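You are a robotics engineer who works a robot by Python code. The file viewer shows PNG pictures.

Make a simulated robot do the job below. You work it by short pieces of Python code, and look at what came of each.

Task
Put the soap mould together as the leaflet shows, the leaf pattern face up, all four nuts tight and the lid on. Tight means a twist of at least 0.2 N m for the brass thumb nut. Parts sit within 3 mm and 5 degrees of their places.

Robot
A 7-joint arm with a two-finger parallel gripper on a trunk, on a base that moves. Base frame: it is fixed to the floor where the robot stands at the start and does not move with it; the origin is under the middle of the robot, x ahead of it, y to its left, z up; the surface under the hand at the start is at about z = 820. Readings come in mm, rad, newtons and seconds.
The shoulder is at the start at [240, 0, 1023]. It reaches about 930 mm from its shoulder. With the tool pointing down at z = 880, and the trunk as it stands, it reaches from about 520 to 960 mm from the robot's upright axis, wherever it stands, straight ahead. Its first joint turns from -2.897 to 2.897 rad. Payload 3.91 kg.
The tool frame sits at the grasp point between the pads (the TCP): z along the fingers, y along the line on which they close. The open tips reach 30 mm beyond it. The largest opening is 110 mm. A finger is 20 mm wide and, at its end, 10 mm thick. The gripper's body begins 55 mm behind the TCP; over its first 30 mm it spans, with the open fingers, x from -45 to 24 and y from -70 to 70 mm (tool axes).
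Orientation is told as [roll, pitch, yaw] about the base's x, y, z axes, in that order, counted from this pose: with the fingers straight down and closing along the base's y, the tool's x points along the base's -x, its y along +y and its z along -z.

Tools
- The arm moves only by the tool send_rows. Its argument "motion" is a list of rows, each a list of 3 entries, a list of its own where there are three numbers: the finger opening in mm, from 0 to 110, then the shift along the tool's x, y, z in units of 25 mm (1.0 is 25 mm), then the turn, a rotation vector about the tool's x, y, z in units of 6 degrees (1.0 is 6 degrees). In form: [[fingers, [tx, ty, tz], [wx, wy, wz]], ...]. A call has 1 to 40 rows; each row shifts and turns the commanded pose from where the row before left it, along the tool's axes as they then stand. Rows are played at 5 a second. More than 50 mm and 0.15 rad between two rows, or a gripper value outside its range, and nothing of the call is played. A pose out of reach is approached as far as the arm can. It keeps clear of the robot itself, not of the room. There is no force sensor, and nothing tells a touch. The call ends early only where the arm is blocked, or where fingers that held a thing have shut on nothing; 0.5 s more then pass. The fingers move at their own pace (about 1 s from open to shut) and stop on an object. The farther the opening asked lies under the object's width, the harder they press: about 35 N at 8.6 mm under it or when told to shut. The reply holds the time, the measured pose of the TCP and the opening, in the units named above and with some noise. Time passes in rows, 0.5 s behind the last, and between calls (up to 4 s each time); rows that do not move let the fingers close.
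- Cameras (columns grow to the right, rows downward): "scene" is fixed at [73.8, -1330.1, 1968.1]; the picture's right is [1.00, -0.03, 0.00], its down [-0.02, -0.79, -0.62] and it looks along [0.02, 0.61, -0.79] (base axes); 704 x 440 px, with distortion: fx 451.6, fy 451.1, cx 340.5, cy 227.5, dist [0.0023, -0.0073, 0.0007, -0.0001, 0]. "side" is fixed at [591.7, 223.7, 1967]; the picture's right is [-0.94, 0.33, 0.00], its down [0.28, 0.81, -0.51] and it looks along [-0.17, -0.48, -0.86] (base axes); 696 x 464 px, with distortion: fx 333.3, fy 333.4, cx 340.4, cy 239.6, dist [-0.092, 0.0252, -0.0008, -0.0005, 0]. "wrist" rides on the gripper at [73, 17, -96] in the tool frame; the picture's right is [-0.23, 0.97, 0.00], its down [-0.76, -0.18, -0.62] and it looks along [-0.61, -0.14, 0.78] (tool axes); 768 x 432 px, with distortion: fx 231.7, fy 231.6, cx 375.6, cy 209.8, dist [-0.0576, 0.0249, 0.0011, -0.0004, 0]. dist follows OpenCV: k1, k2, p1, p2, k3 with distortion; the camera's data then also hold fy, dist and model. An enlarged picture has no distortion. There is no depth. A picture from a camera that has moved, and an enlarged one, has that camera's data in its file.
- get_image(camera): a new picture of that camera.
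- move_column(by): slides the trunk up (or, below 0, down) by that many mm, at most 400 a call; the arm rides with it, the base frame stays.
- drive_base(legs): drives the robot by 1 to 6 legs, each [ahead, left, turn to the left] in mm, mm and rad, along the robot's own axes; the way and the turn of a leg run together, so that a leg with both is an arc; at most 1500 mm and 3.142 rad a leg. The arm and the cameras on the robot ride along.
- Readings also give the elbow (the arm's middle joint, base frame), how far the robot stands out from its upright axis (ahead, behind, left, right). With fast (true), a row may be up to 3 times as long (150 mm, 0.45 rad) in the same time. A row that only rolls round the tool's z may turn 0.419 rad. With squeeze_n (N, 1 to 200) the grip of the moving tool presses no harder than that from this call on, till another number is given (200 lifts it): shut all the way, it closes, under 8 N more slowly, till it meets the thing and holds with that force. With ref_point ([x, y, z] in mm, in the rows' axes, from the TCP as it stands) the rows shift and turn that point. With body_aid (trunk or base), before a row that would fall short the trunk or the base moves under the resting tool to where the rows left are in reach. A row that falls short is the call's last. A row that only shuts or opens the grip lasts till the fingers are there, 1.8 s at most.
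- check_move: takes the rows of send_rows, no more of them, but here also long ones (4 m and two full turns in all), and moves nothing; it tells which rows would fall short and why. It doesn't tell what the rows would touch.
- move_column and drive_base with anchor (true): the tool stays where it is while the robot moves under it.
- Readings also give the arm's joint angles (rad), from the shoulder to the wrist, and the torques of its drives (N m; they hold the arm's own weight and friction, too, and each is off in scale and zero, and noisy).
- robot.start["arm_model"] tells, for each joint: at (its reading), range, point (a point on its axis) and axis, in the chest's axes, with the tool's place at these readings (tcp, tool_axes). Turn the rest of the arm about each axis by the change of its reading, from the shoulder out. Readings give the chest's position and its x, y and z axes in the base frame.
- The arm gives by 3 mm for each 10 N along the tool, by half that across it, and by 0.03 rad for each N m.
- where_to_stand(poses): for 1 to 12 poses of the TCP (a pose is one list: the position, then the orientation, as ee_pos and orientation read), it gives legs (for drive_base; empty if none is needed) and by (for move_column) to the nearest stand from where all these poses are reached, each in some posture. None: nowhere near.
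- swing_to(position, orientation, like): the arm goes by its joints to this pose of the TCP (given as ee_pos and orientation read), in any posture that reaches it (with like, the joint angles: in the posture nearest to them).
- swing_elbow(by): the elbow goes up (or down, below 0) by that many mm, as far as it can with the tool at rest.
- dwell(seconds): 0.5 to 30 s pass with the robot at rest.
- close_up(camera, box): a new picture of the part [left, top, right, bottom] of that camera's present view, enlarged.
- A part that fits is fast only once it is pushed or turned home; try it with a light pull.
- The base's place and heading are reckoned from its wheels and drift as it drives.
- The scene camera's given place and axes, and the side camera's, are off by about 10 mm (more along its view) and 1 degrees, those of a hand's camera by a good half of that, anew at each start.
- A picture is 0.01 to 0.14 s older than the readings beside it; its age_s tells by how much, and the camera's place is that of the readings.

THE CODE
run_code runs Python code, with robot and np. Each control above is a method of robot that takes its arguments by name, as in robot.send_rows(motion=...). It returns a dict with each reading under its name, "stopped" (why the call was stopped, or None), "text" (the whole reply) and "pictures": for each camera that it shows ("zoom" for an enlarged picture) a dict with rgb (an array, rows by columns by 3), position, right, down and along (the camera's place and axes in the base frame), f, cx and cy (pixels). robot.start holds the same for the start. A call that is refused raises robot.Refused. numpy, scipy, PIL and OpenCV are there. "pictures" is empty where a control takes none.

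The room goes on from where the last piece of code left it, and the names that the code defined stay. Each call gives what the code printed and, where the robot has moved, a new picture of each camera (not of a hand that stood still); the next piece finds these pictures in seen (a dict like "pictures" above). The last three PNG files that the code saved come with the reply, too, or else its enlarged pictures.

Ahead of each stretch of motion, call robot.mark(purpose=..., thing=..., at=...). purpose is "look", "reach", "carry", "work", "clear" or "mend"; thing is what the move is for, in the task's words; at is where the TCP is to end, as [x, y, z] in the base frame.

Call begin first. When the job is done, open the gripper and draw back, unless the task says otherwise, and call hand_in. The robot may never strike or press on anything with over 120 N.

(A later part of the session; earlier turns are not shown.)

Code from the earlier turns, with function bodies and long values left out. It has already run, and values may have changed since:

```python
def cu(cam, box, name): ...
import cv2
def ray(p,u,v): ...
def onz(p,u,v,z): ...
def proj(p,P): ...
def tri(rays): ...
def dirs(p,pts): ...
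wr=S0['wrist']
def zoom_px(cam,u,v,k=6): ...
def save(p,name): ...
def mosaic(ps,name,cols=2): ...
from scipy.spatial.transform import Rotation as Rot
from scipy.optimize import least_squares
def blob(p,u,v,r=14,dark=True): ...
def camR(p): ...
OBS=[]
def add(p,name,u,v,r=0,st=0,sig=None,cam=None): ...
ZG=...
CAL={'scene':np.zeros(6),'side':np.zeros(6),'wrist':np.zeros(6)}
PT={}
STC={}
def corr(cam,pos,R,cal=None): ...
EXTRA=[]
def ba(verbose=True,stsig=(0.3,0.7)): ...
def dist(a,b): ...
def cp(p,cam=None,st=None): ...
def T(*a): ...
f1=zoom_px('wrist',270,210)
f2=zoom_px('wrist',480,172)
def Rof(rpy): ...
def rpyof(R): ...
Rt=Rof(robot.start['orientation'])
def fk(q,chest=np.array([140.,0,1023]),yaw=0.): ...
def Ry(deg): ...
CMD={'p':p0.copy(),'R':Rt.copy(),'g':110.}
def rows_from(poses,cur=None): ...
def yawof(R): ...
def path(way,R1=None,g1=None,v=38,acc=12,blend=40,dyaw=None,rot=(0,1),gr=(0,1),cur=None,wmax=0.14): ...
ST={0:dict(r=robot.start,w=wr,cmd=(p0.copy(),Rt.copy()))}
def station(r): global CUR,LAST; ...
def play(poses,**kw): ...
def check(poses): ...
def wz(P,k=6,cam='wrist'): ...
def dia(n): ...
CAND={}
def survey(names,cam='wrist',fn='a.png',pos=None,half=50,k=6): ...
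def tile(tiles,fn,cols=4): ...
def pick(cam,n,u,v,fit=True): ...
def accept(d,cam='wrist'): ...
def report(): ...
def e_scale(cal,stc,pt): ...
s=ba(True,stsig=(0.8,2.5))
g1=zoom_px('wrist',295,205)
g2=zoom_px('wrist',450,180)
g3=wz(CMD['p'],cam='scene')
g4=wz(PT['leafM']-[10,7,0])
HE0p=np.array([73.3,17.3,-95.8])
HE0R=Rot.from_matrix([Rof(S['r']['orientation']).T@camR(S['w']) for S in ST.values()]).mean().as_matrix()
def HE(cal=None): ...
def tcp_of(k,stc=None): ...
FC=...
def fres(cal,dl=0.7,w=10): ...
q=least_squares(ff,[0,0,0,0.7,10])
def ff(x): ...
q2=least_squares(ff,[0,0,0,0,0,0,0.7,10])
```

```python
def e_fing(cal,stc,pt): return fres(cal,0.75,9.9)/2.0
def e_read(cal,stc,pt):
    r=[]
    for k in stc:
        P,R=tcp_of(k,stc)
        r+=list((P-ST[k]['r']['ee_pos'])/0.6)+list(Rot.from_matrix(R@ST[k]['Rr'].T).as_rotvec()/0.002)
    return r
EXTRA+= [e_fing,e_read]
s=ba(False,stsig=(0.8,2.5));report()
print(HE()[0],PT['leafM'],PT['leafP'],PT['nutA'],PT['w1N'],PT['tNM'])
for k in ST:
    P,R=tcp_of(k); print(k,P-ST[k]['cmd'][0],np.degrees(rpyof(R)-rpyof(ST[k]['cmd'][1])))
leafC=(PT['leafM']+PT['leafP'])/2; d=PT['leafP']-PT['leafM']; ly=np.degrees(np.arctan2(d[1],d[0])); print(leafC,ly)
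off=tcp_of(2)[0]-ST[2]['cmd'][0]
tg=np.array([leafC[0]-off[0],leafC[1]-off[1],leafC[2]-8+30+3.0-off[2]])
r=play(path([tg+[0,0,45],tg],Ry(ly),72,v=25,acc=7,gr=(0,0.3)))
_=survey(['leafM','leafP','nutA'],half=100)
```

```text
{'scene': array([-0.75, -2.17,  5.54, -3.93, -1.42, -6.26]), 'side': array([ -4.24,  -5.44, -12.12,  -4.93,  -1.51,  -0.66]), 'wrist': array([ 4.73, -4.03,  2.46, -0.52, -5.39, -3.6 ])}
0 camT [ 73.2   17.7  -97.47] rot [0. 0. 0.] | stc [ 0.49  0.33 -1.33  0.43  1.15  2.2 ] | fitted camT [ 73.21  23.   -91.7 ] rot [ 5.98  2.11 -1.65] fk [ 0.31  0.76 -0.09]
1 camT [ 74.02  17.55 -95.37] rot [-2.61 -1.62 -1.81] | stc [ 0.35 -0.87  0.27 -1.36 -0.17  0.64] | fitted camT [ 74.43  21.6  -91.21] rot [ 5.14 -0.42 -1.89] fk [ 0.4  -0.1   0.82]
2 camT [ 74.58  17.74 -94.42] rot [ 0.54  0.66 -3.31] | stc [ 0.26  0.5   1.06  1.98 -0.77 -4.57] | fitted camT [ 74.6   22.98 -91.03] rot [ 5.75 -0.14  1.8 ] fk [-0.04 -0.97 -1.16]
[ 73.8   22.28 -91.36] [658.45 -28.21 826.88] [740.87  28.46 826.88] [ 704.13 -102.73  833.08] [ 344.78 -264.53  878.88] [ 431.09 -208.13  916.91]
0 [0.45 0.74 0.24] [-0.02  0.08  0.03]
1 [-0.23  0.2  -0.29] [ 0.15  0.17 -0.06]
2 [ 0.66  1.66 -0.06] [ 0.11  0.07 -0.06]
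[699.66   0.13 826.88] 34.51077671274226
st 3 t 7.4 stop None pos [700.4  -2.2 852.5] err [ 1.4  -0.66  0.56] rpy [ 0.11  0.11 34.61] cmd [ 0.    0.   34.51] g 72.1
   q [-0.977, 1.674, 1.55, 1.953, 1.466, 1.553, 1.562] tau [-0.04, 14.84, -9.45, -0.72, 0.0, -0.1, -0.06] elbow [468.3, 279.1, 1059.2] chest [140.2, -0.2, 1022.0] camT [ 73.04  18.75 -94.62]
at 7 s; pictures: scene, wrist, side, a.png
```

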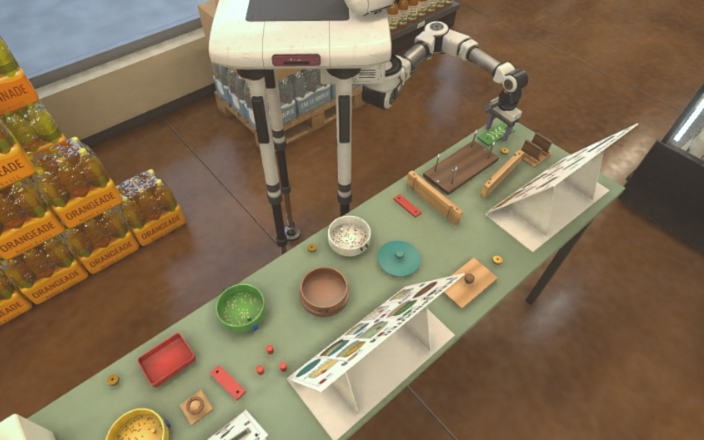

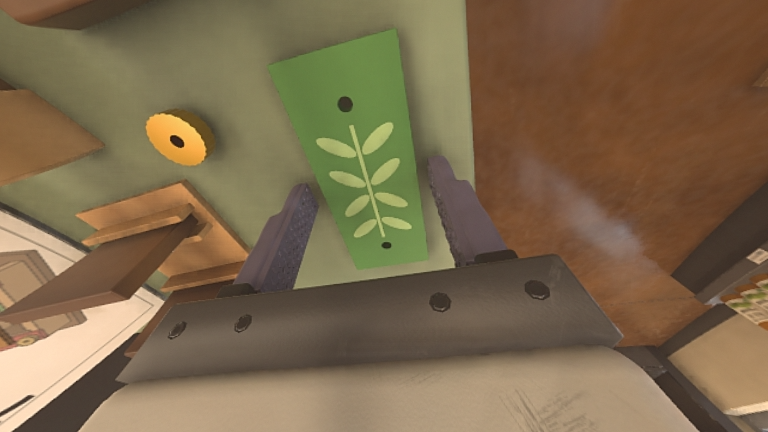

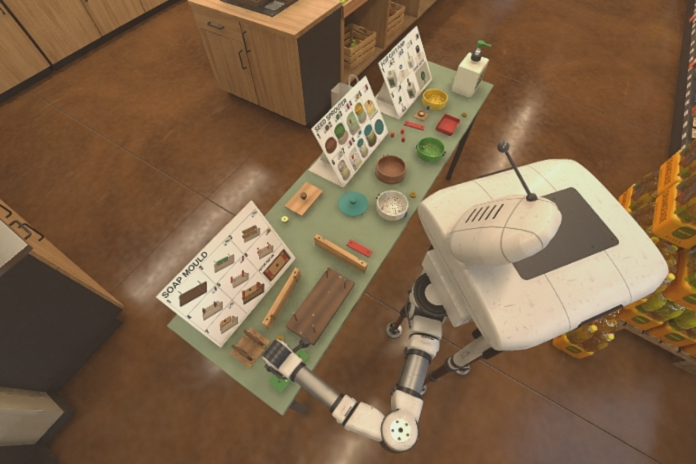

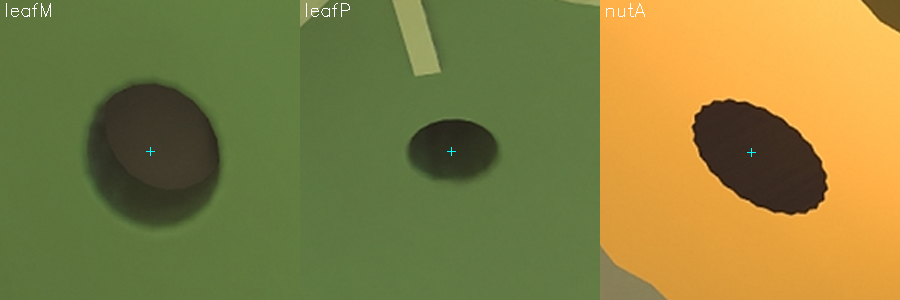

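```python
accept(dict(leafM=(152,154),leafP=(453,151),nutA=(760,157)))
s=ba(False,stsig=(0.8,2.5))
def intool(P,k=None):
    p,R=tcp_of(CUR if k is None else k); return (np.array(P)-p)@R
def tcperr(k=None):
    k=CUR if k is None else k
    P,R=tcp_of(k); print(k,'true',P,'err',P-ST[k]['cmd'][0],np.degrees(rpyof(R)-rpyof(ST[k]['cmd'][1]))); return P-ST[k]['cmd'][0]
for k in ST: tcperr(k)
print(intool(PT['leafM']),intool(PT['leafP']),PT['leafM'],HE()[0])
# thickness of plate from hole bottom, hole size
def circ(p,pts,z,st=None):
    c=cp(p,st=st); Q=np.array([onz(c,u,v,z)[:2] for u,v in pts])
    f=least_squares(lambda x:np.linalg.norm(Q-x[:2],axis=1)-x[2],np.r_[Q.mean(0),4]);return f.x
p=CAND[('wrist','leafM')][0]
tp=lambda n,L:[pick('wrist',n,u,v,False)[1:] for u,v in L]
print(circ(p,tp('leafM',[(84,150),(150,78),(221,160),(158,230)]),PT['leafM'][2],CUR))
print(circ(p,tp('leafM',[(105,120),(150,83),(219,155),(175,189)]),PT['leafM'][2]-8,CUR))
p=CAND[('wrist','nutA')][0]
print(circ(p,tp('nutA',[(693,120),(730,99),(829,190),(792,215),(790,124),(730,190)]),PT['nutA'][2],CUR))
n1=wz(PT['nutA']-[0,0,5],4); n2=wz(CMD['p']-[0,0,30],cam='scene'); n3=zoom_px('wrist',130,260,3); mosaic([n1,n2,n3],'a.png')
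```

```text
0 true [ 332.75 -364.54 1162.82] err [0.45 0.76 0.32] [-0.01  0.09  0.01]
1 true [ 469.86 -227.94 1074.81] err [-0.14  0.06 -0.19] [ 0.15  0.17 -0.07]
2 true [681.64 -17.88 975.01] err [0.91 1.42 0.01] [ 0.08  0.08 -0.08]
3 true [699.91  -1.32 851.81] err [ 0.91  0.21 -0.13] [0.12 0.09 0.15]
[49.27  1.   24.91] [-50.74   0.63  24.75] [658.75 -28.51 826.98] [ 73.81  22.35 -91.33]
[658.79 -28.52   3.78]
[659.83 -28.53   3.12]
[ 704.45 -102.99    3.42]
at 7 s; pictures: a.png
```

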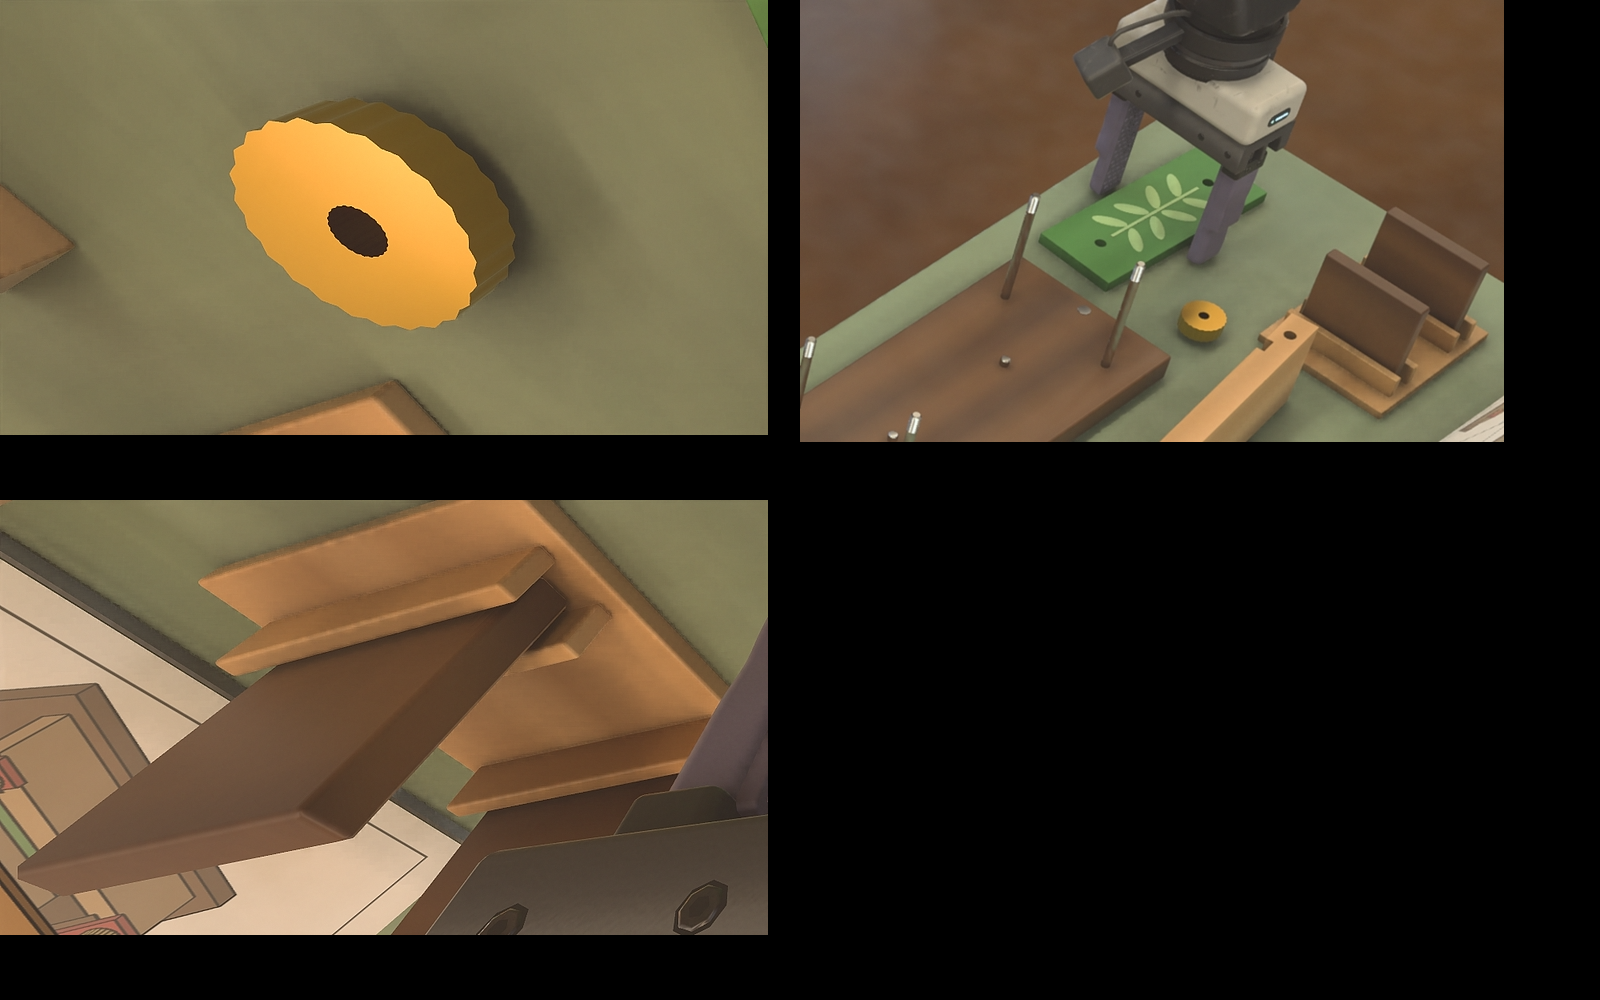

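```python
n1['st']=n3['st']=3
def grip(g,n=1): return [(CMD['p'].copy(),CMD['R'].copy(),g)]*n
def cur(poses): return poses[-1]
MC=np.mean([PT[n] for n in('tNM','tNP','tFM','tFP')],0); d=PT['tNP']+PT['tFP']-PT['tNM']-PT['tFM']; MY=np.degrees(np.arctan2(d[1],d[0]))
print(MC,MY,(PT['pinM']+PT['pinP'])/2,(PT['scrM']+PT['scrP'])/2)
def at(P,z): return np.array([P[0],P[1],z],float)
robot.mark(purpose='carry',thing='leaf pattern plate',at=[round(MC[0]),round(MC[1]),870])
ps=grip(48)
ps+=path([at(CMD['p'],980),at(MC,980),at(MC,884)],Ry(MY),v=35,acc=9,blend=45,cur=ps[-1],rot=(0.1,0.8))
r=play(ps)
def fromtool(P,k=None):
    p,R=tcp_of(CUR if k is None else k); return np.array(P)@R.T+p
_=survey(['leafM','leafP','tNM','tFM','tNP','tFP','scrM','scrP','w2M','w1F','w2P','nutB'],half=100,pos={'leafM':fromtool([49.3,0,24.8]),'leafP':fromtool([-50.7,0,24.8])})
```

```text
[ 531.66 -178.94  917.04] 38.228490119507796 [ 531.61 -178.94  842.08] [ 531.65 -178.88  837.67]
t: 9.4
ee_pos: [693.6, -6.2, 956.6]
orientation: [-0.001, 0.0, 0.613]
gripper_width: 48.1
joint angles: [-0.976, 1.805, 1.368, 1.908, 1.283, 1.679, 1.559]
joint torques: [0.22, 14.88, -8.79, -1.59, -0.06, -0.06, 0.01]
elbow: [463.2, 269.6, 1114.7]
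joints allow a turn about the tool's z of: [1.396, -4.712]
trunk travel left (down, up): [-537.0, 145.0]
robot x, y, heading: [-4.2, -2.9, -0.004]
stands out: [745.0, 340.0, 340.0, 340.0]
chest position: [140.0, -0.3, 1022.0]
chest axes: [[1.0, 0.0, 0.0002], [0.0, 1.0, 0.0001], [-0.0002, -0.0001, 1.0]]
stopped in row 7: the held thing left the tool; the commanded pose is now the measured one
st 4 t 9.4 stop stopped in row 7: the held thing left the tool; the commanded pose is now the measured one pos [693.6  -6.2 956.6] err [161.94 172.74  72.6 ] rpy [-0.06  0.   35.12] cmd [ 0.    0.   38.23] g 48.1
   q [-0.976, 1.805, 1.368, 1.908, 1.283, 1.679, 1.559] tau [0.22, 14.88, -8.79, -1.59, -0.06, -0.06, 0.01] elbow [463.2, 269.6, 1114.7] chest [140.0, -0.3, 1022.0] camT [ 74.08  17.29 -96.12]
tNM out
tFM out
tNP out
tFP out
scrM out
scrP out
w2M out
w1F out
nutB out
at 9 s; pictures: scene, wrist, side, a.png
```

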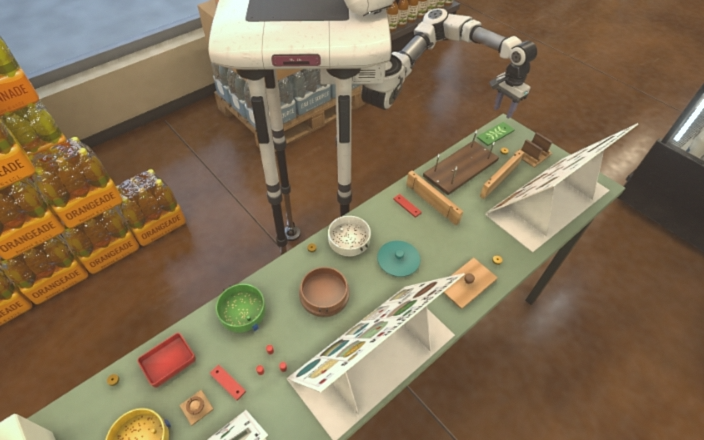

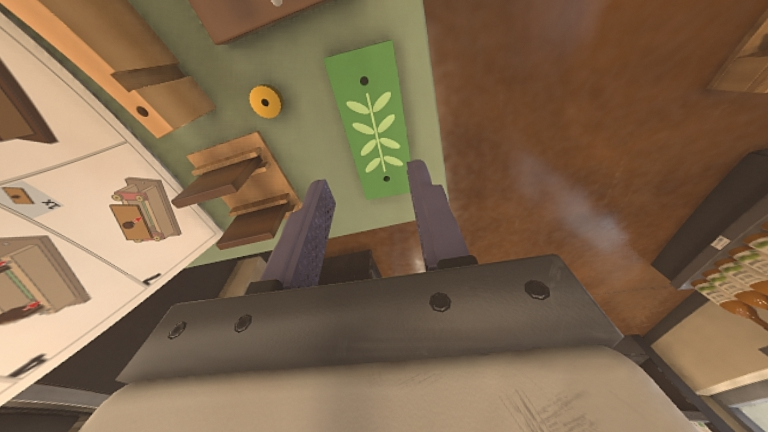

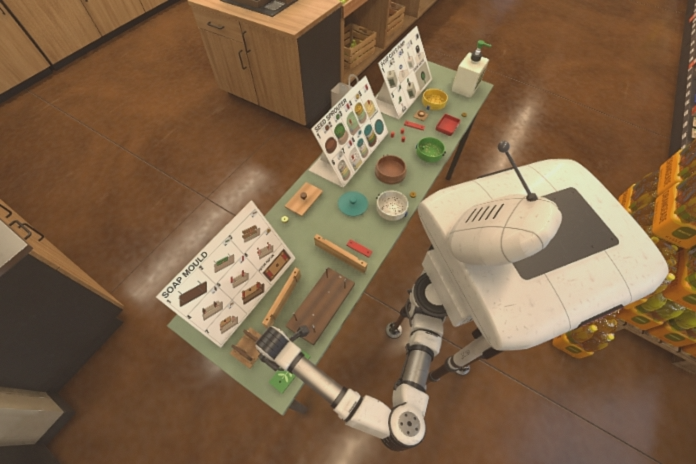

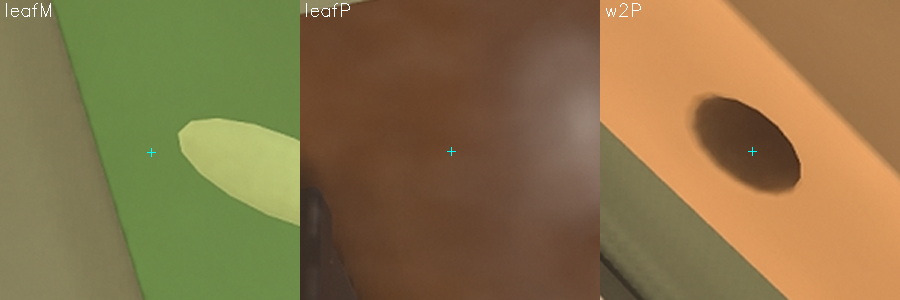

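```python
def resync():
    P,R=tcp_of(CUR); CMD.update(p=(P+np.array(LAST['ee_pos']))/2 if CUR not in STC else P,R=R)
    ST[CUR]['cmd']=(CMD['p'].copy(),CMD['R'].copy())
_=survey(['leafM','leafP','nutA','w2P'],half=70)
a=wz(PT['leafM']-[25,17,3]); b=wz(PT['leafM'],cam='scene')
print(pick('wrist','leafM',150,150,False)[1:])
def overlay(p,segs,st=None,col=(0,255,255),k=2,crop=None):
    c=cp(p,st=CUR if st is None else st); im=cv2.resize(p['rgb'],None,fx=k,fy=k,interpolation=cv2.INTER_CUBIC)
    for S in segs:
        q=((proj(c,np.array(S))+.5)*k-.5)*16
        cv2.polylines(im,[np.round(q).astype(np.int32)],False,col,1,cv2.LINE_AA,4)
    if crop is not None:
        u,v=proj(c,crop[0])*k;h=crop[1];im=np.pad(im,((h,h),(h,h),(0,0)))[int(v):int(v)+2*h,int(u):int(u)+2*h]
    return im
def box(C,yaw,L,W,z0,z1):
    a=np.radians(yaw);u=np.array([np.cos(a),np.sin(a),0]);v=np.array([-np.sin(a),np.cos(a),0])
    cs=[at(C,0)+u*L/2*i+v*W/2*j for i,j in((1,1),(1,-1),(-1,-1),(-1,1),(1,1))]
    return [[at(c,z0) for c in cs],[at(c,z1) for c in cs]]+[[at(c,z0),at(c,z1)] for c in cs[:4]]
def ring(C,r,z): return [[C[0]+r*np.cos(t),C[1]+r*np.sin(t),z] for t in np.linspace(0,2*np.pi,49)]
leafC=(PT['leafM']+PT['leafP'])/2
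save(overlay(b,box(leafC,34.5,147,57,819,827),k=5,crop=(leafC,650))[250:1050],'b.png')
save(overlay(n1,[ring(PT['nutA'],14,PT['nutA'][2]),ring(PT['nutA'],14,819)],st=3),'c.png')
```

```text
(382.73333333333335, 218.73333333333335)
at 9 s; pictures: a.png, b.png, c.png
```

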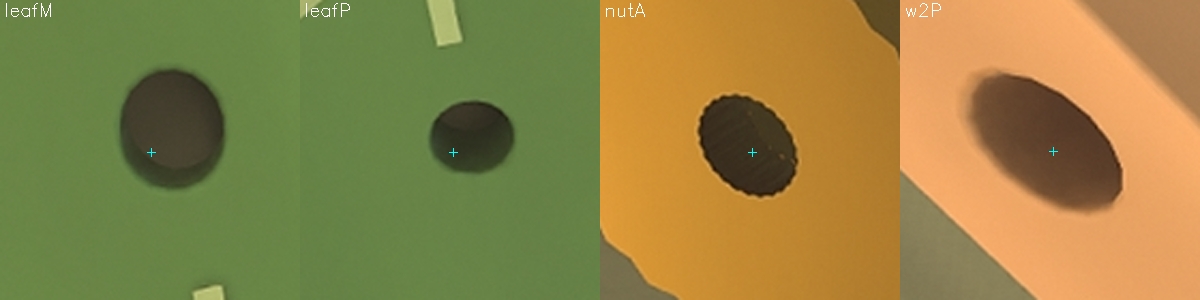

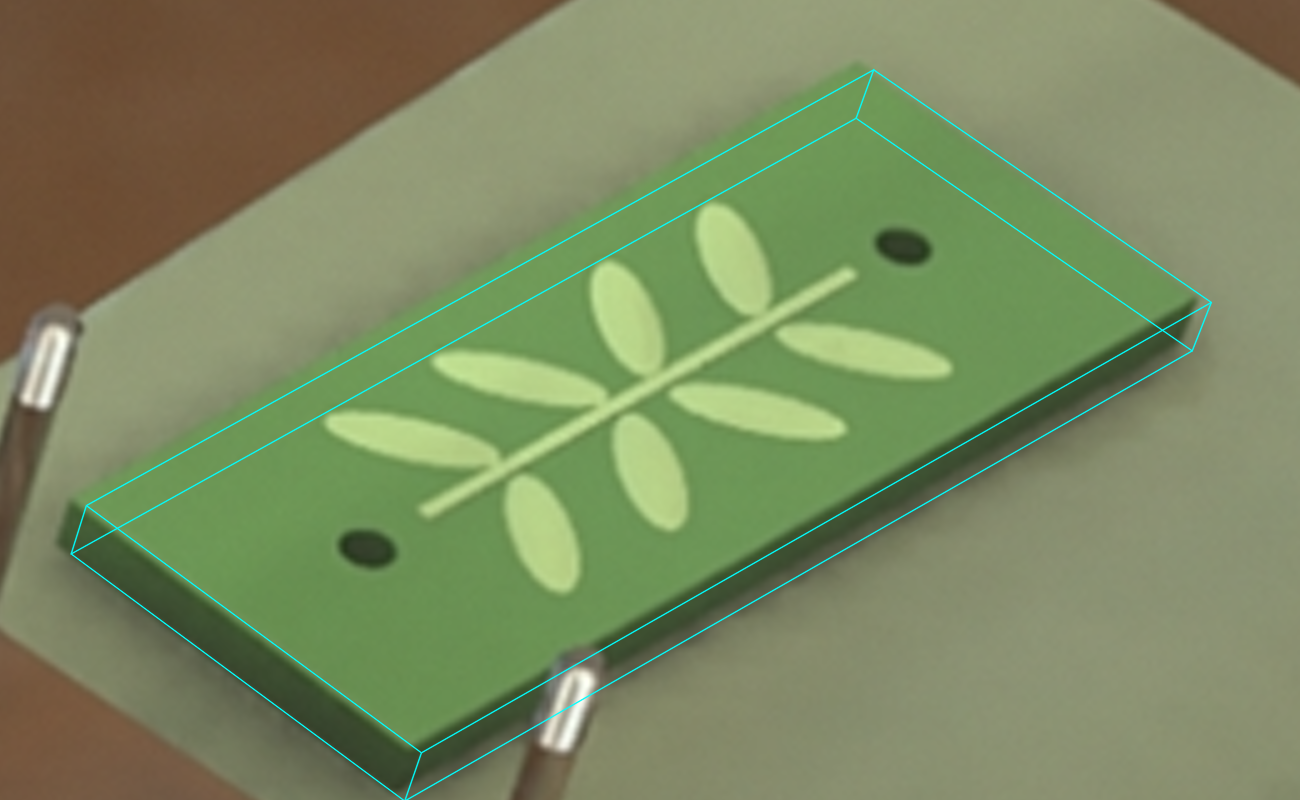

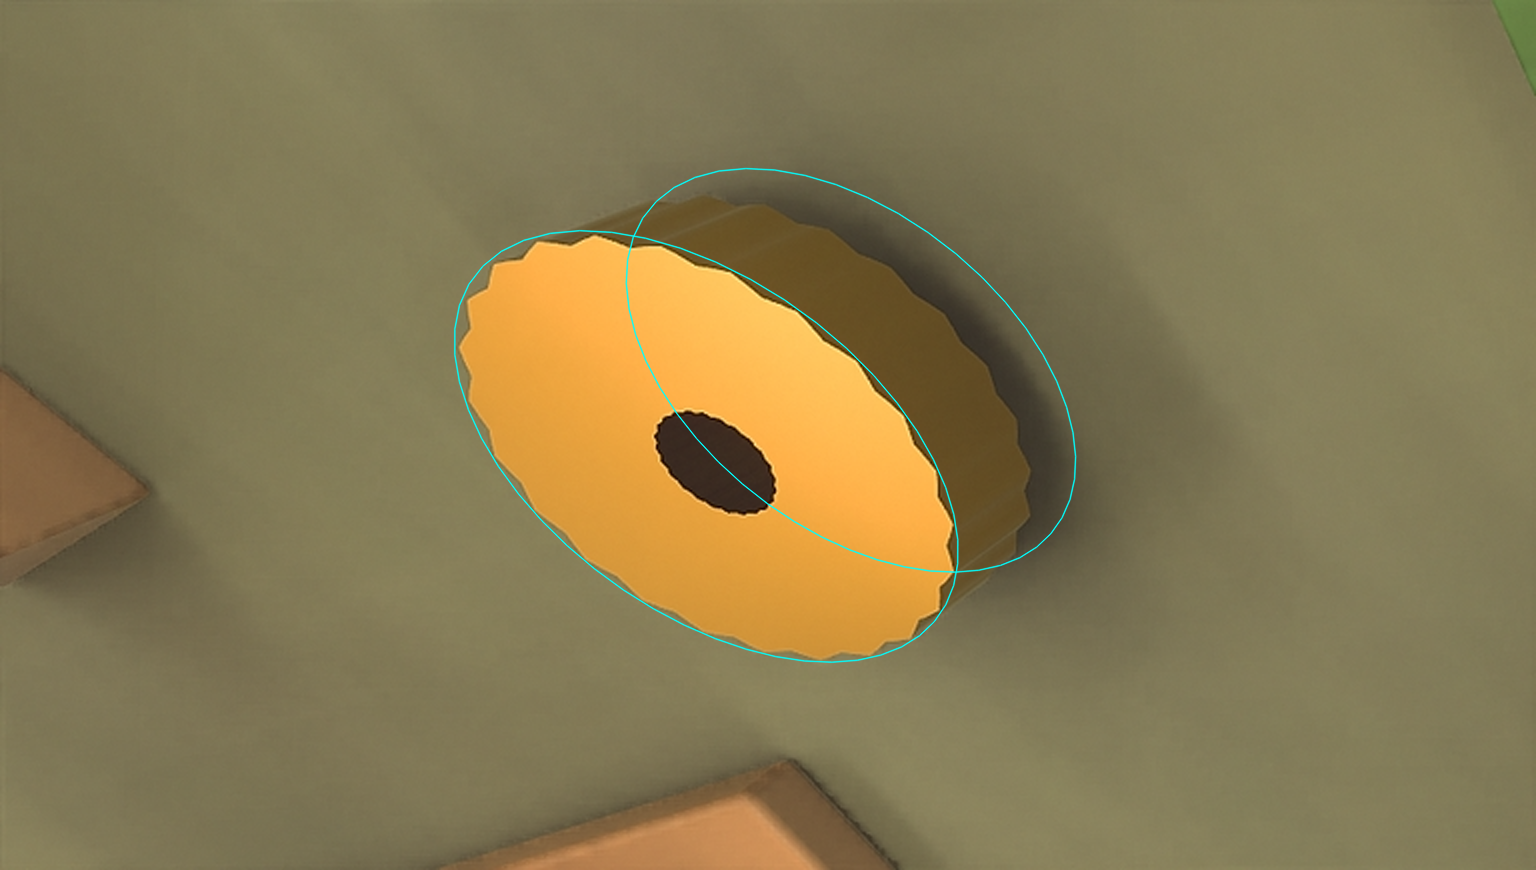

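```python
CAND[('wrist','leafM2')]=CAND[('wrist','leafM')];CAND[('wrist','leafP2')]=CAND[('wrist','leafP')]
PT['leafM2']=PT['leafM'].copy();PT['leafP2']=PT['leafP'].copy();ZG[0]+=['leafM2','leafP2']
accept(dict(leafM2=(172,128),leafP2=(472,137),nutA=(748,146),w2P=(1042,141)))
_=survey(['leafM2','leafP2'],'scene',None,half=25)
for n in('leafM2','leafP2'):
    p,x0,y0,rad,_s=CAND[('scene',n)]; add(p,n,x0+22,y0+23.5,11,st=CUR)
s=ba(False,stsig=(0.8,2.5)); resync(); print(CMD,PT['leafM2'],PT['leafP2'])
_rf=rows_from
def rows_from(poses,cur=None):
    return [[g,[0 if abs(x)<1e-7 else x for x in d],[0 if abs(x)<1e-7 else x for x in w]] for g,d,w in _rf(poses,cur)]
leafC=(PT['leafM2']+PT['leafP2'])/2; d=PT['leafP2']-PT['leafM2']; ly=np.degrees(np.arctan2(d[1],d[0])); print(leafC,ly)
robot.mark(purpose='mend',thing='leaf pattern plate',at=[round(leafC[0]),round(leafC[1]),851])
tg=at(leafC,851.3)
r=play(path([tg+[0,0,45],tg],Ry(ly),72,v=25,acc=7,gr=(0,0.02)))
_=survey(['leafM2','leafP2','nutA'],half=100)
```

```text
{'p': array([693.26,  -6.2 , 956.89]), 'R': array([[-0.82, -0.58,  0.  ],
       [-0.58,  0.82, -0.  ],
       [-0.  , -0.  , -1.  ]]), 'g': 48} [657.31 -27.38 826.94] [739.61  29.29 826.94]
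[698.46   0.95 826.94] 34.55051557000961
st 5 t 11.4 stop None pos [700.    1.7 851.4] err [1.54 0.75 0.1 ] rpy [ 0.11  0.   34.61] cmd [ 0.    0.   34.55] g 71.7
   q [-0.986, 1.676, 1.553, 1.96, 1.466, 1.548, 1.566] tau [-0.2, 15.3, -9.66, -0.38, -0.02, -0.14, -0.08] elbow [465.3, 278.4, 1061.0] chest [140.2, -0.2, 1022.0] camT [ 74.37  17.61 -94.36]
at 11 s; pictures: scene, wrist, side, a.png
```

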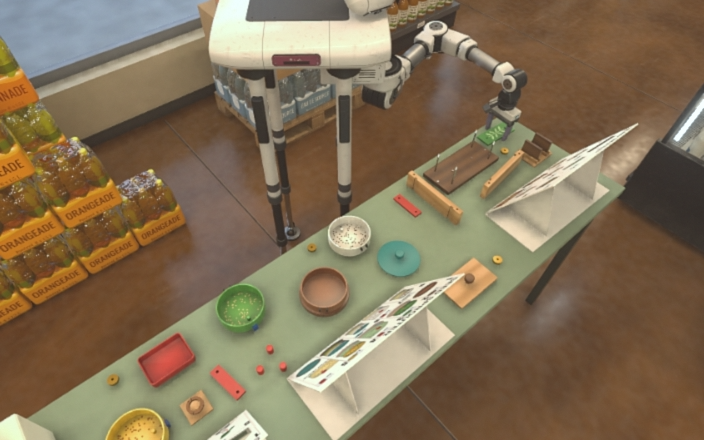

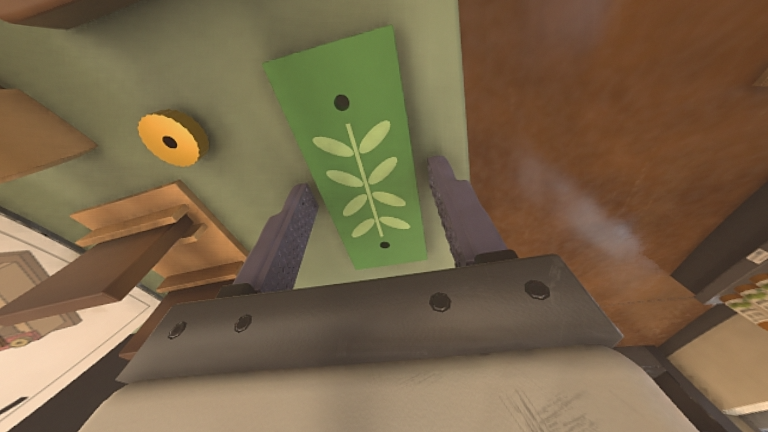

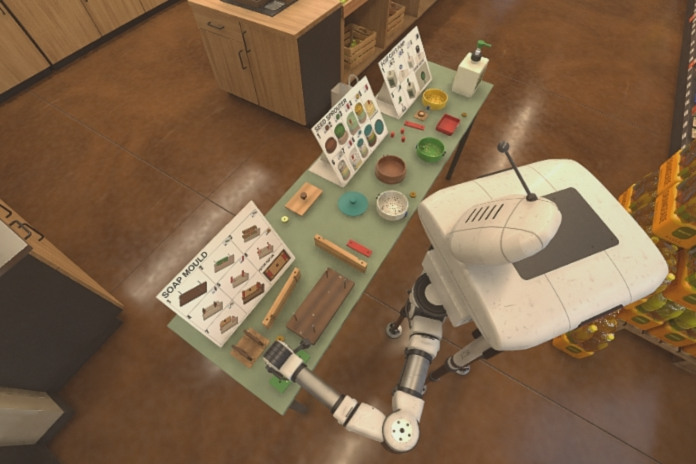

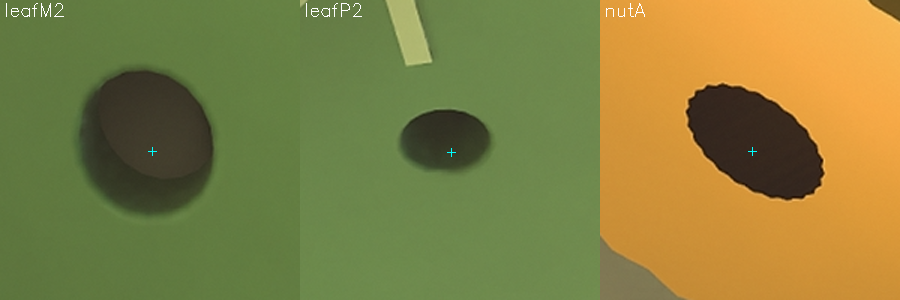

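```python
accept(dict(leafM2=(146,142),leafP2=(445,141),nutA=(755,142)))
s=ba(False,stsig=(0.8,2.5)); tcperr(); print(intool(PT['leafM2']),intool(PT['leafP2']))
r=play(grip(0))
_=survey(['leafM2','leafP2','nutA'],half=100)
```

```text
5 true [699.01   1.51 850.92] err [ 0.55  0.55 -0.38] [0.08 0.04 0.05]
[50.58 -0.24 24.01] [-49.34  -0.37  23.93]
st 6 t 13.2 stop None pos [700.    1.6 851.5] err [1.54 0.65 0.2 ] rpy [ 0.11  0.   34.61] cmd [ 0.    0.   34.55] g 57.1
   q [-0.986, 1.677, 1.553, 1.96, 1.466, 1.548, 1.566] tau [-0.22, 15.65, -9.92, -0.8, -0.17, -0.06, 0.0] elbow [465.3, 278.4, 1061.0] chest [140.2, -0.2, 1022.0] camT [ 74.37  17.61 -94.36]
at 13 s; pictures: scene, wrist, side, a.png
```

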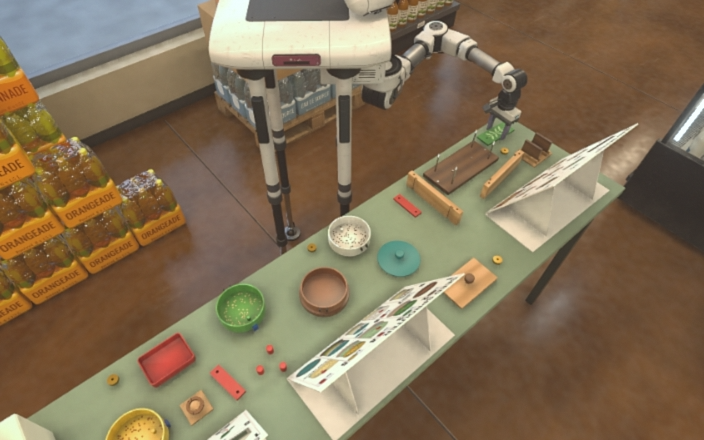

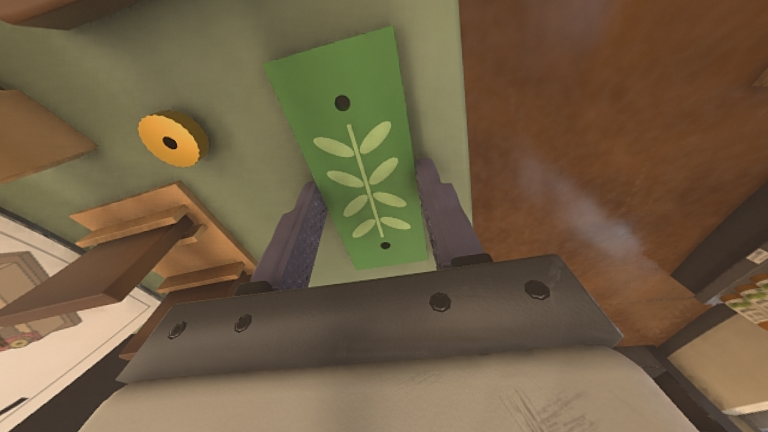

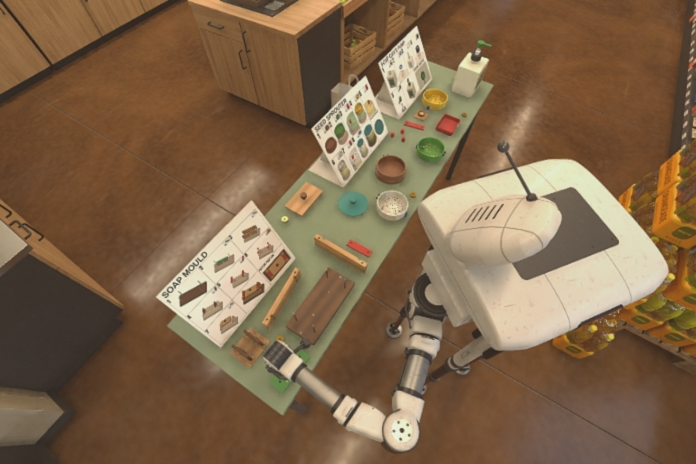

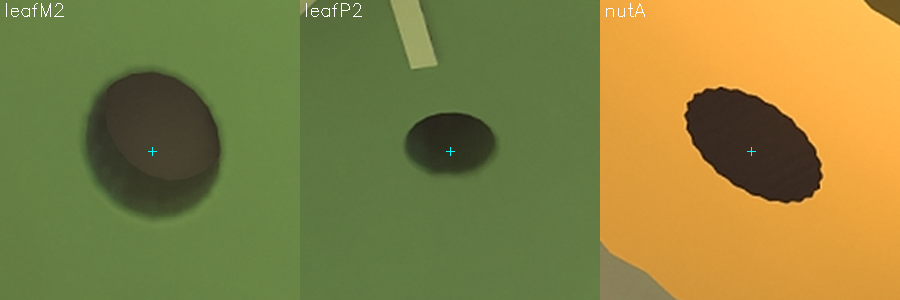

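```python
robot.mark(purpose='carry',thing='leaf pattern plate',at=[round(MC[0]),round(MC[1]),869])
ps=path([at(CMD['p'],980),at(MC,980),at(MC,884)],Ry(MY),v=35,acc=8,blend=45,rot=(0.1,0.8))
r=play(ps)
_=survey(['leafM','leafP','tNM','tFM','tNP','tFP','scrM','scrP','w2M','w1F','w2P','nutB'],half=100,pos={'leafM':fromtool([50.5,0,24]),'leafP':fromtool([-49.5,0,24])})
```

```text
st 7 t 16.9 stop None pos [ 530.1 -178.3  885.5] err [-1.56  0.64  1.5 ] rpy [ 0.06 -0.11 38.39] cmd [ 0.    0.   38.23] g 57.1
   q [-0.648, 1.831, 1.47, 2.332, 1.314, 1.466, 0.787] tau [-0.02, 12.61, -8.04, -1.99, -0.02, -0.1, -0.07] elbow [536.3, 181.3, 1120.3] chest [139.4, -0.1, 1022.3] camT [ 71.24  15.73 -93.03]
tNM out
tFM out
scrM out
w1F out
nutB out
at 17 s; pictures: scene, wrist, side, a.png
```

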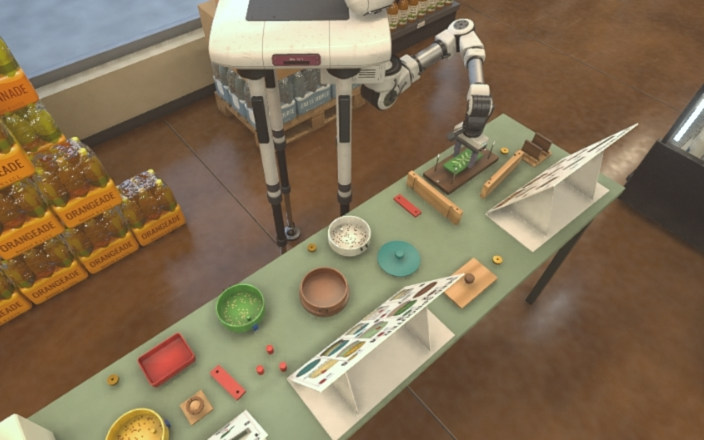

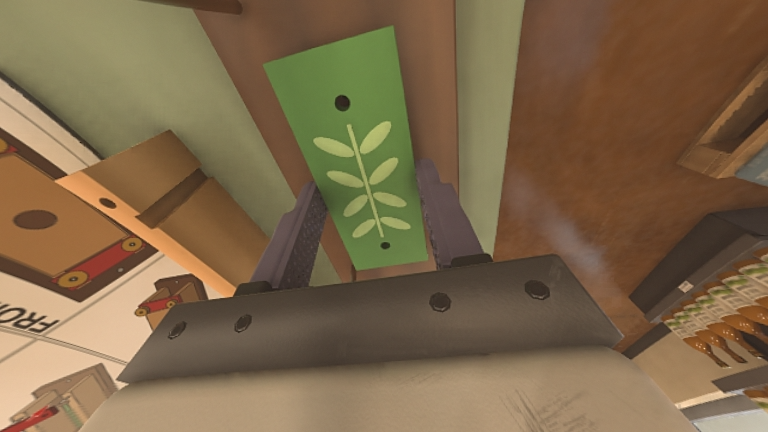

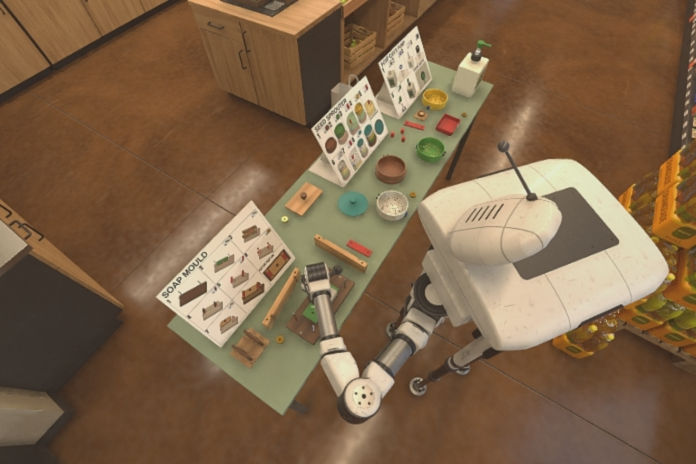

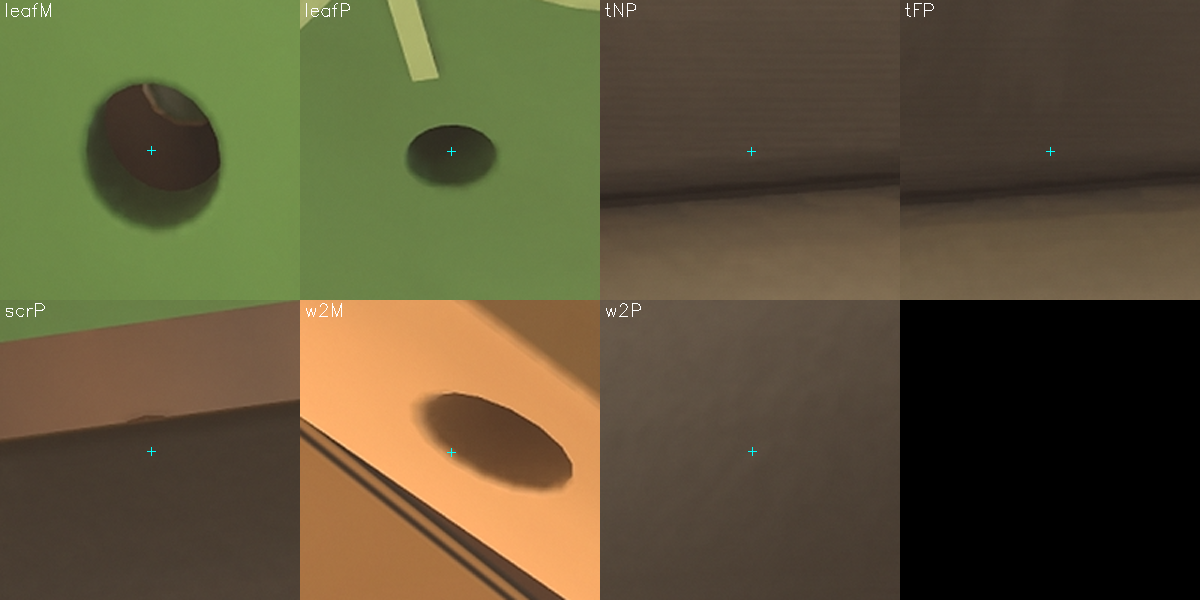

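```python
def locate(obs,part=None,psig=(1,0.3,1,3,10,3),verbose=True):
    """obs: (kind,point,(picture,u,v),sig); kind W world, T tool, P part. part=(p,R) in tool frame"""
    Pc,Rc=CMD['p'],CMD['R']; Pr=np.array(LAST['ee_pos']);Rr=Rof(LAST['orientation']); hp,hR=HE()
    pp,pR=part if part else (np.zeros(3),np.eye(3))
    cps=[cp(o[2][0]) for o in obs]
    def un(x):
        return Pr+x[:3],Rot.from_rotvec(x[3:6]/1000).as_matrix()@Rr,pp+x[6:9],Rot.from_rotvec(x[9:12]/1000).as_matrix()@pR
    def res(x):
        P,R,q,qR=un(x); r=[]
        for o,c in zip(obs,cps):
            k,X,(p,u,v)=o[:3]; sig=o[3] if len(o)>3 else (1.0 if p['cam']=='wrist' else 0.3)
            X=np.array(X,float)
            if k[0]=='P': X=X@qR.T+q
            if k[0] in 'PT': X=X@R.T+P
            if p['cam']=='wrist':
                C=R@hR;c=dict(p);c.update(position=P+R@hp,right=C[:,0],down=C[:,1],along=C[:,2])
            e=proj(c,X)
            if X.ndim==2:
                t=e[1]-e[0];t/=np.linalg.norm(t); r+=[(t[0]*(v-e[0,1])-t[1]*(u-e[0,0]))/sig,0]
            else: r+=list((e-[u,v])/sig)
        return np.r_[r,x[:3]/1.2,x[3:6]/2.0,x[6:]/np.array(psig)]
    s=least_squares(res,np.zeros(12),loss='soft_l1',f_scale=2.5);P,R,q,qR=un(s.x)
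    sg=np.sqrt(np.diag(np.linalg.inv(s.jac.T@s.jac)))
    w=ST[CUR]['w']; STC[CUR]=np.r_[P+R@HE0p-w['position'],Rot.from_matrix(R@HE0R@camR(w).T).as_rotvec()*1000]
    if verbose:
        print('res',np.round(s.fun[:2*len(obs)],1).tolist())
        print('tcp',P,'-cmd',P-Pc,'rpy',np.degrees(rpyof(R)),'+-',sg[:6])
        if part: print('part in tool',q,np.degrees(s.x[9:]/1000),'| world',P+R@q,np.degrees(rpyof(R@qR)))
    return P,R,q,qR
ob=[('P',[50,0,0],pick('wrist','leafM',152,155)),('P',[-50,0,0],pick('wrist','leafP',452,156)),('W',PT['w2M'],pick('wrist','w2M',492,441),3)]
pos={'leafM':np.array([50.4,0,24])@CMD['R'].T+CMD['p'],'leafP':np.array([-49.6,0,24])@CMD['R'].T+CMD['p']}
t=survey(['leafM','leafP'],'scene',None,pos,half=25)+survey(['leafM','leafP'],'side',None,pos,half=25)+survey(['pinM'],'wrist',None,half=50)
tile(t,'a.png',5)
```

```text
fit moved w2M [-4.76 24.7 ] kept by hand
at 17 s; pictures: a.png
```

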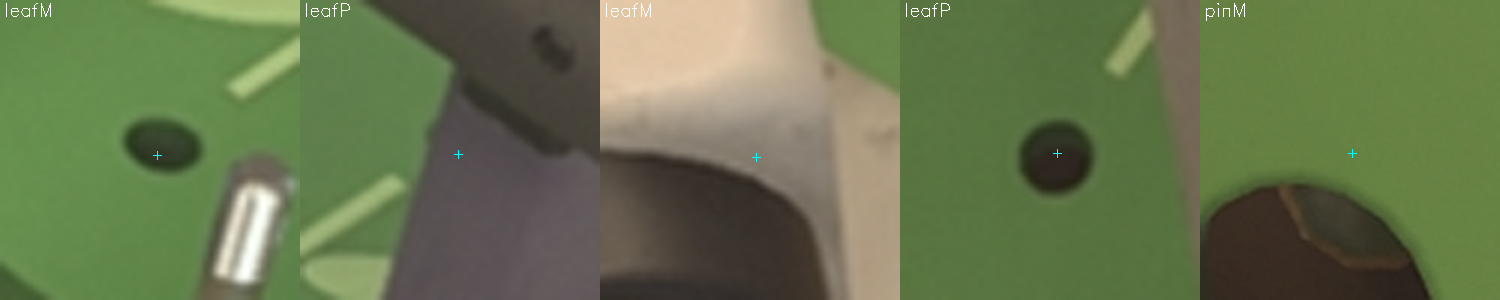

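```python
ob+=[('P',[50,0,0],pick('scene','leafM',163,145)),('P',[-50,0,0],pick('side','leafP',1056,157)),('W',PT['pinM'],pick('wrist','pinM',1372,180,False),2)]
P,R,q,qR=locate(ob,(np.array([50.4-50,0,24]),np.eye(3)),(0.5,0.3,0.2,3,3,3))
print(P+R@q-MC)
```

```text
res [0.1, 0.6, 0.0, -0.3, 0.6, -0.1, -0.4, 0.8, 0.4, -0.5, -0.9, -1.3]
tcp [ 531.73 -178.68  884.73] -cmd [0.07 0.26 0.73] rpy [ 0.11 -0.06 38.46] +- [0.14 0.13 0.25 1.76 1.96 1.31]
part in tool [ 0.19 -0.   23.88] [-0.    0.02  0.04] | world [ 531.58 -178.75  860.85] [ 0.11 -0.04 38.42]
[ -0.08   0.19 -56.19]
at 17 s; pictures: none, as the robot has not moved
```

```python
r=play(path([CMD['p']+[0.05,-0.15,-16.3]],Ry(MY-0.15),v=6,acc=3))
pos={'leafM':at(PT['pinM'],844.6),'leafP':at(PT['pinP'],844.6)}
t=survey(['leafM'],'scene',None,pos,half=25)+survey(['leafP'],'side',None,pos,half=25)+survey(['leafM','leafP'],'wrist',None,{'leafM':fromtool([50.2,0,23.9]),'leafP':fromtool([-49.8,0,23.9])},half=100)
tile(t,'a.png',5)
```

```text
st 8 t 18.1 stop None pos [ 531.5 -178.5  868.8] err [-0.21  0.59  1.1 ] rpy [ 0.11 -0.11 38.1 ] cmd [ 0.    0.   38.08] g 57.1
   q [-0.639, 1.815, 1.513, 2.339, 1.354, 1.445, 0.785] tau [0.78, 12.7, -6.6, -1.21, 0.01, -0.08, 0.05] elbow [541.1, 182.7, 1114.1] chest [139.2, 0.0, 1022.5] camT [ 73.78  16.39 -95.62]
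at 18 s; pictures: scene, wrist, side, a.png
```

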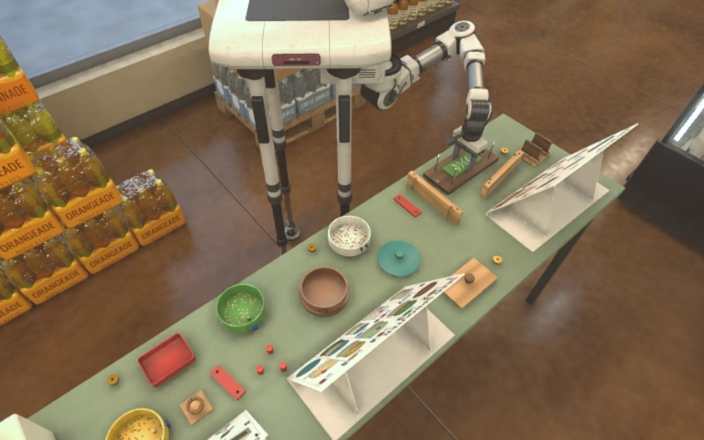

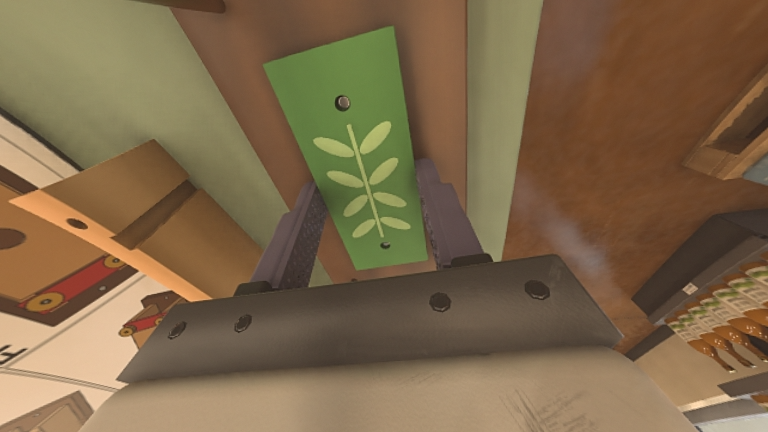

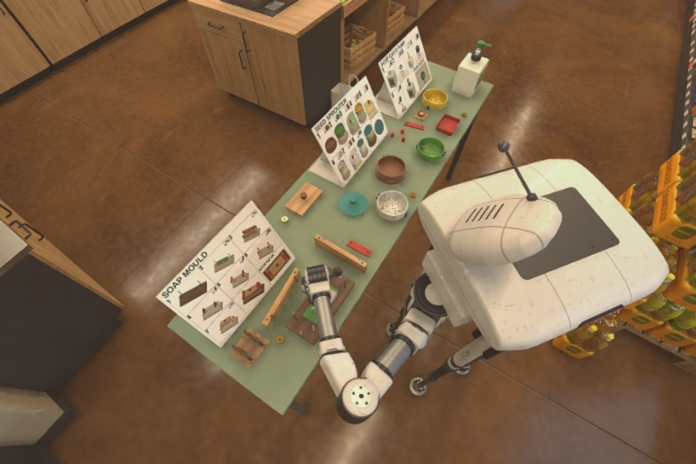

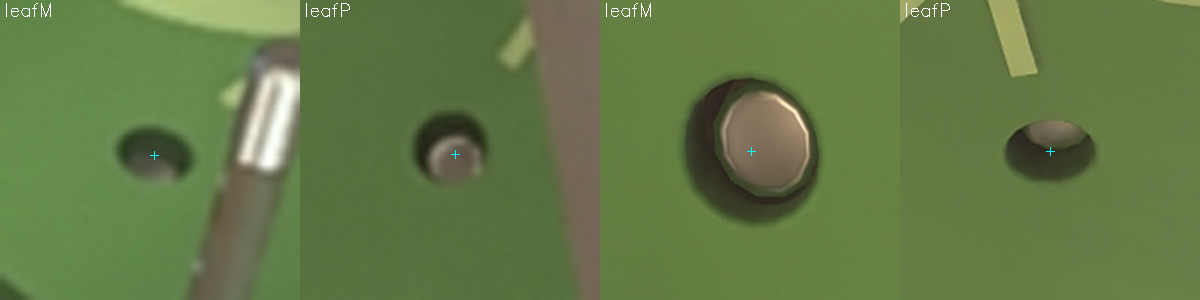

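```python
def release(g,thing,to):
    robot.mark(purpose='clear',thing=thing,at=[round(float(x)) for x in to])
    r=play(grip(g))
    if abs(r['gripper_width']-g)>4: r=play(grip(g))
    assert abs(r['gripper_width']-g)<=4
def mk(purpose,thing,P): robot.mark(purpose=purpose,thing=thing,at=[round(float(x)) for x in P])
def ang(a,b): d=PT[b]-PT[a]; return np.degrees(np.arctan2(d[1],d[0]))
W1=(PT['w1N']+PT['w1F'])/2; y1=ang('w1N','w1F'); print(W1,y1)
release(70,'leaf pattern plate',at(CMD['p'],975))
ps=path([at(CMD['p'],985),at(W1,985),at(W1,880)],Ry(y1),42,v=35,acc=9,blend=45,rot=(0.18,0.78),gr=(0.3,0.6))
check(ps)
mk('reach','first side wall',at(W1,880))
r=play(ps)
```

```text
[ 403.86 -341.65  878.98] -52.64299786658472
st 9 t 19.0 stop None pos [ 532.3 -180.   869.1] err [ 0.59 -0.91  1.4 ] rpy [ 0.   -0.11 38.1 ] cmd [ 0.    0.   38.08] g 70.1
   q [-0.639, 1.813, 1.515, 2.339, 1.358, 1.443, 0.785] tau [-0.12, 12.16, -7.36, -1.83, 0.22, -0.47, -0.05] elbow [541.1, 182.7, 1114.1] chest [139.2, 0.0, 1022.4] camT [ 73.35  17.88 -93.65]
every row is in reach
st 10 t 23.4 stop None pos [ 404.  -341.7  878.3] err [ 0.14 -0.05 -1.7 ] rpy [  0.     0.23 -52.83] cmd [  0.     0.   -52.64] g 42.1
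   q [-0.002, 1.714, 1.464, 2.222, 1.389, 1.569, 1.838] tau [-0.86, 13.38, -8.58, -1.15, -0.04, -0.06, 0.01] elbow [596.8, -33.5, 1076.8] chest [139.4, -0.1, 1022.3] camT [ 74.01  16.93 -95.5 ]
at 23 s; pictures: scene, wrist, side
```

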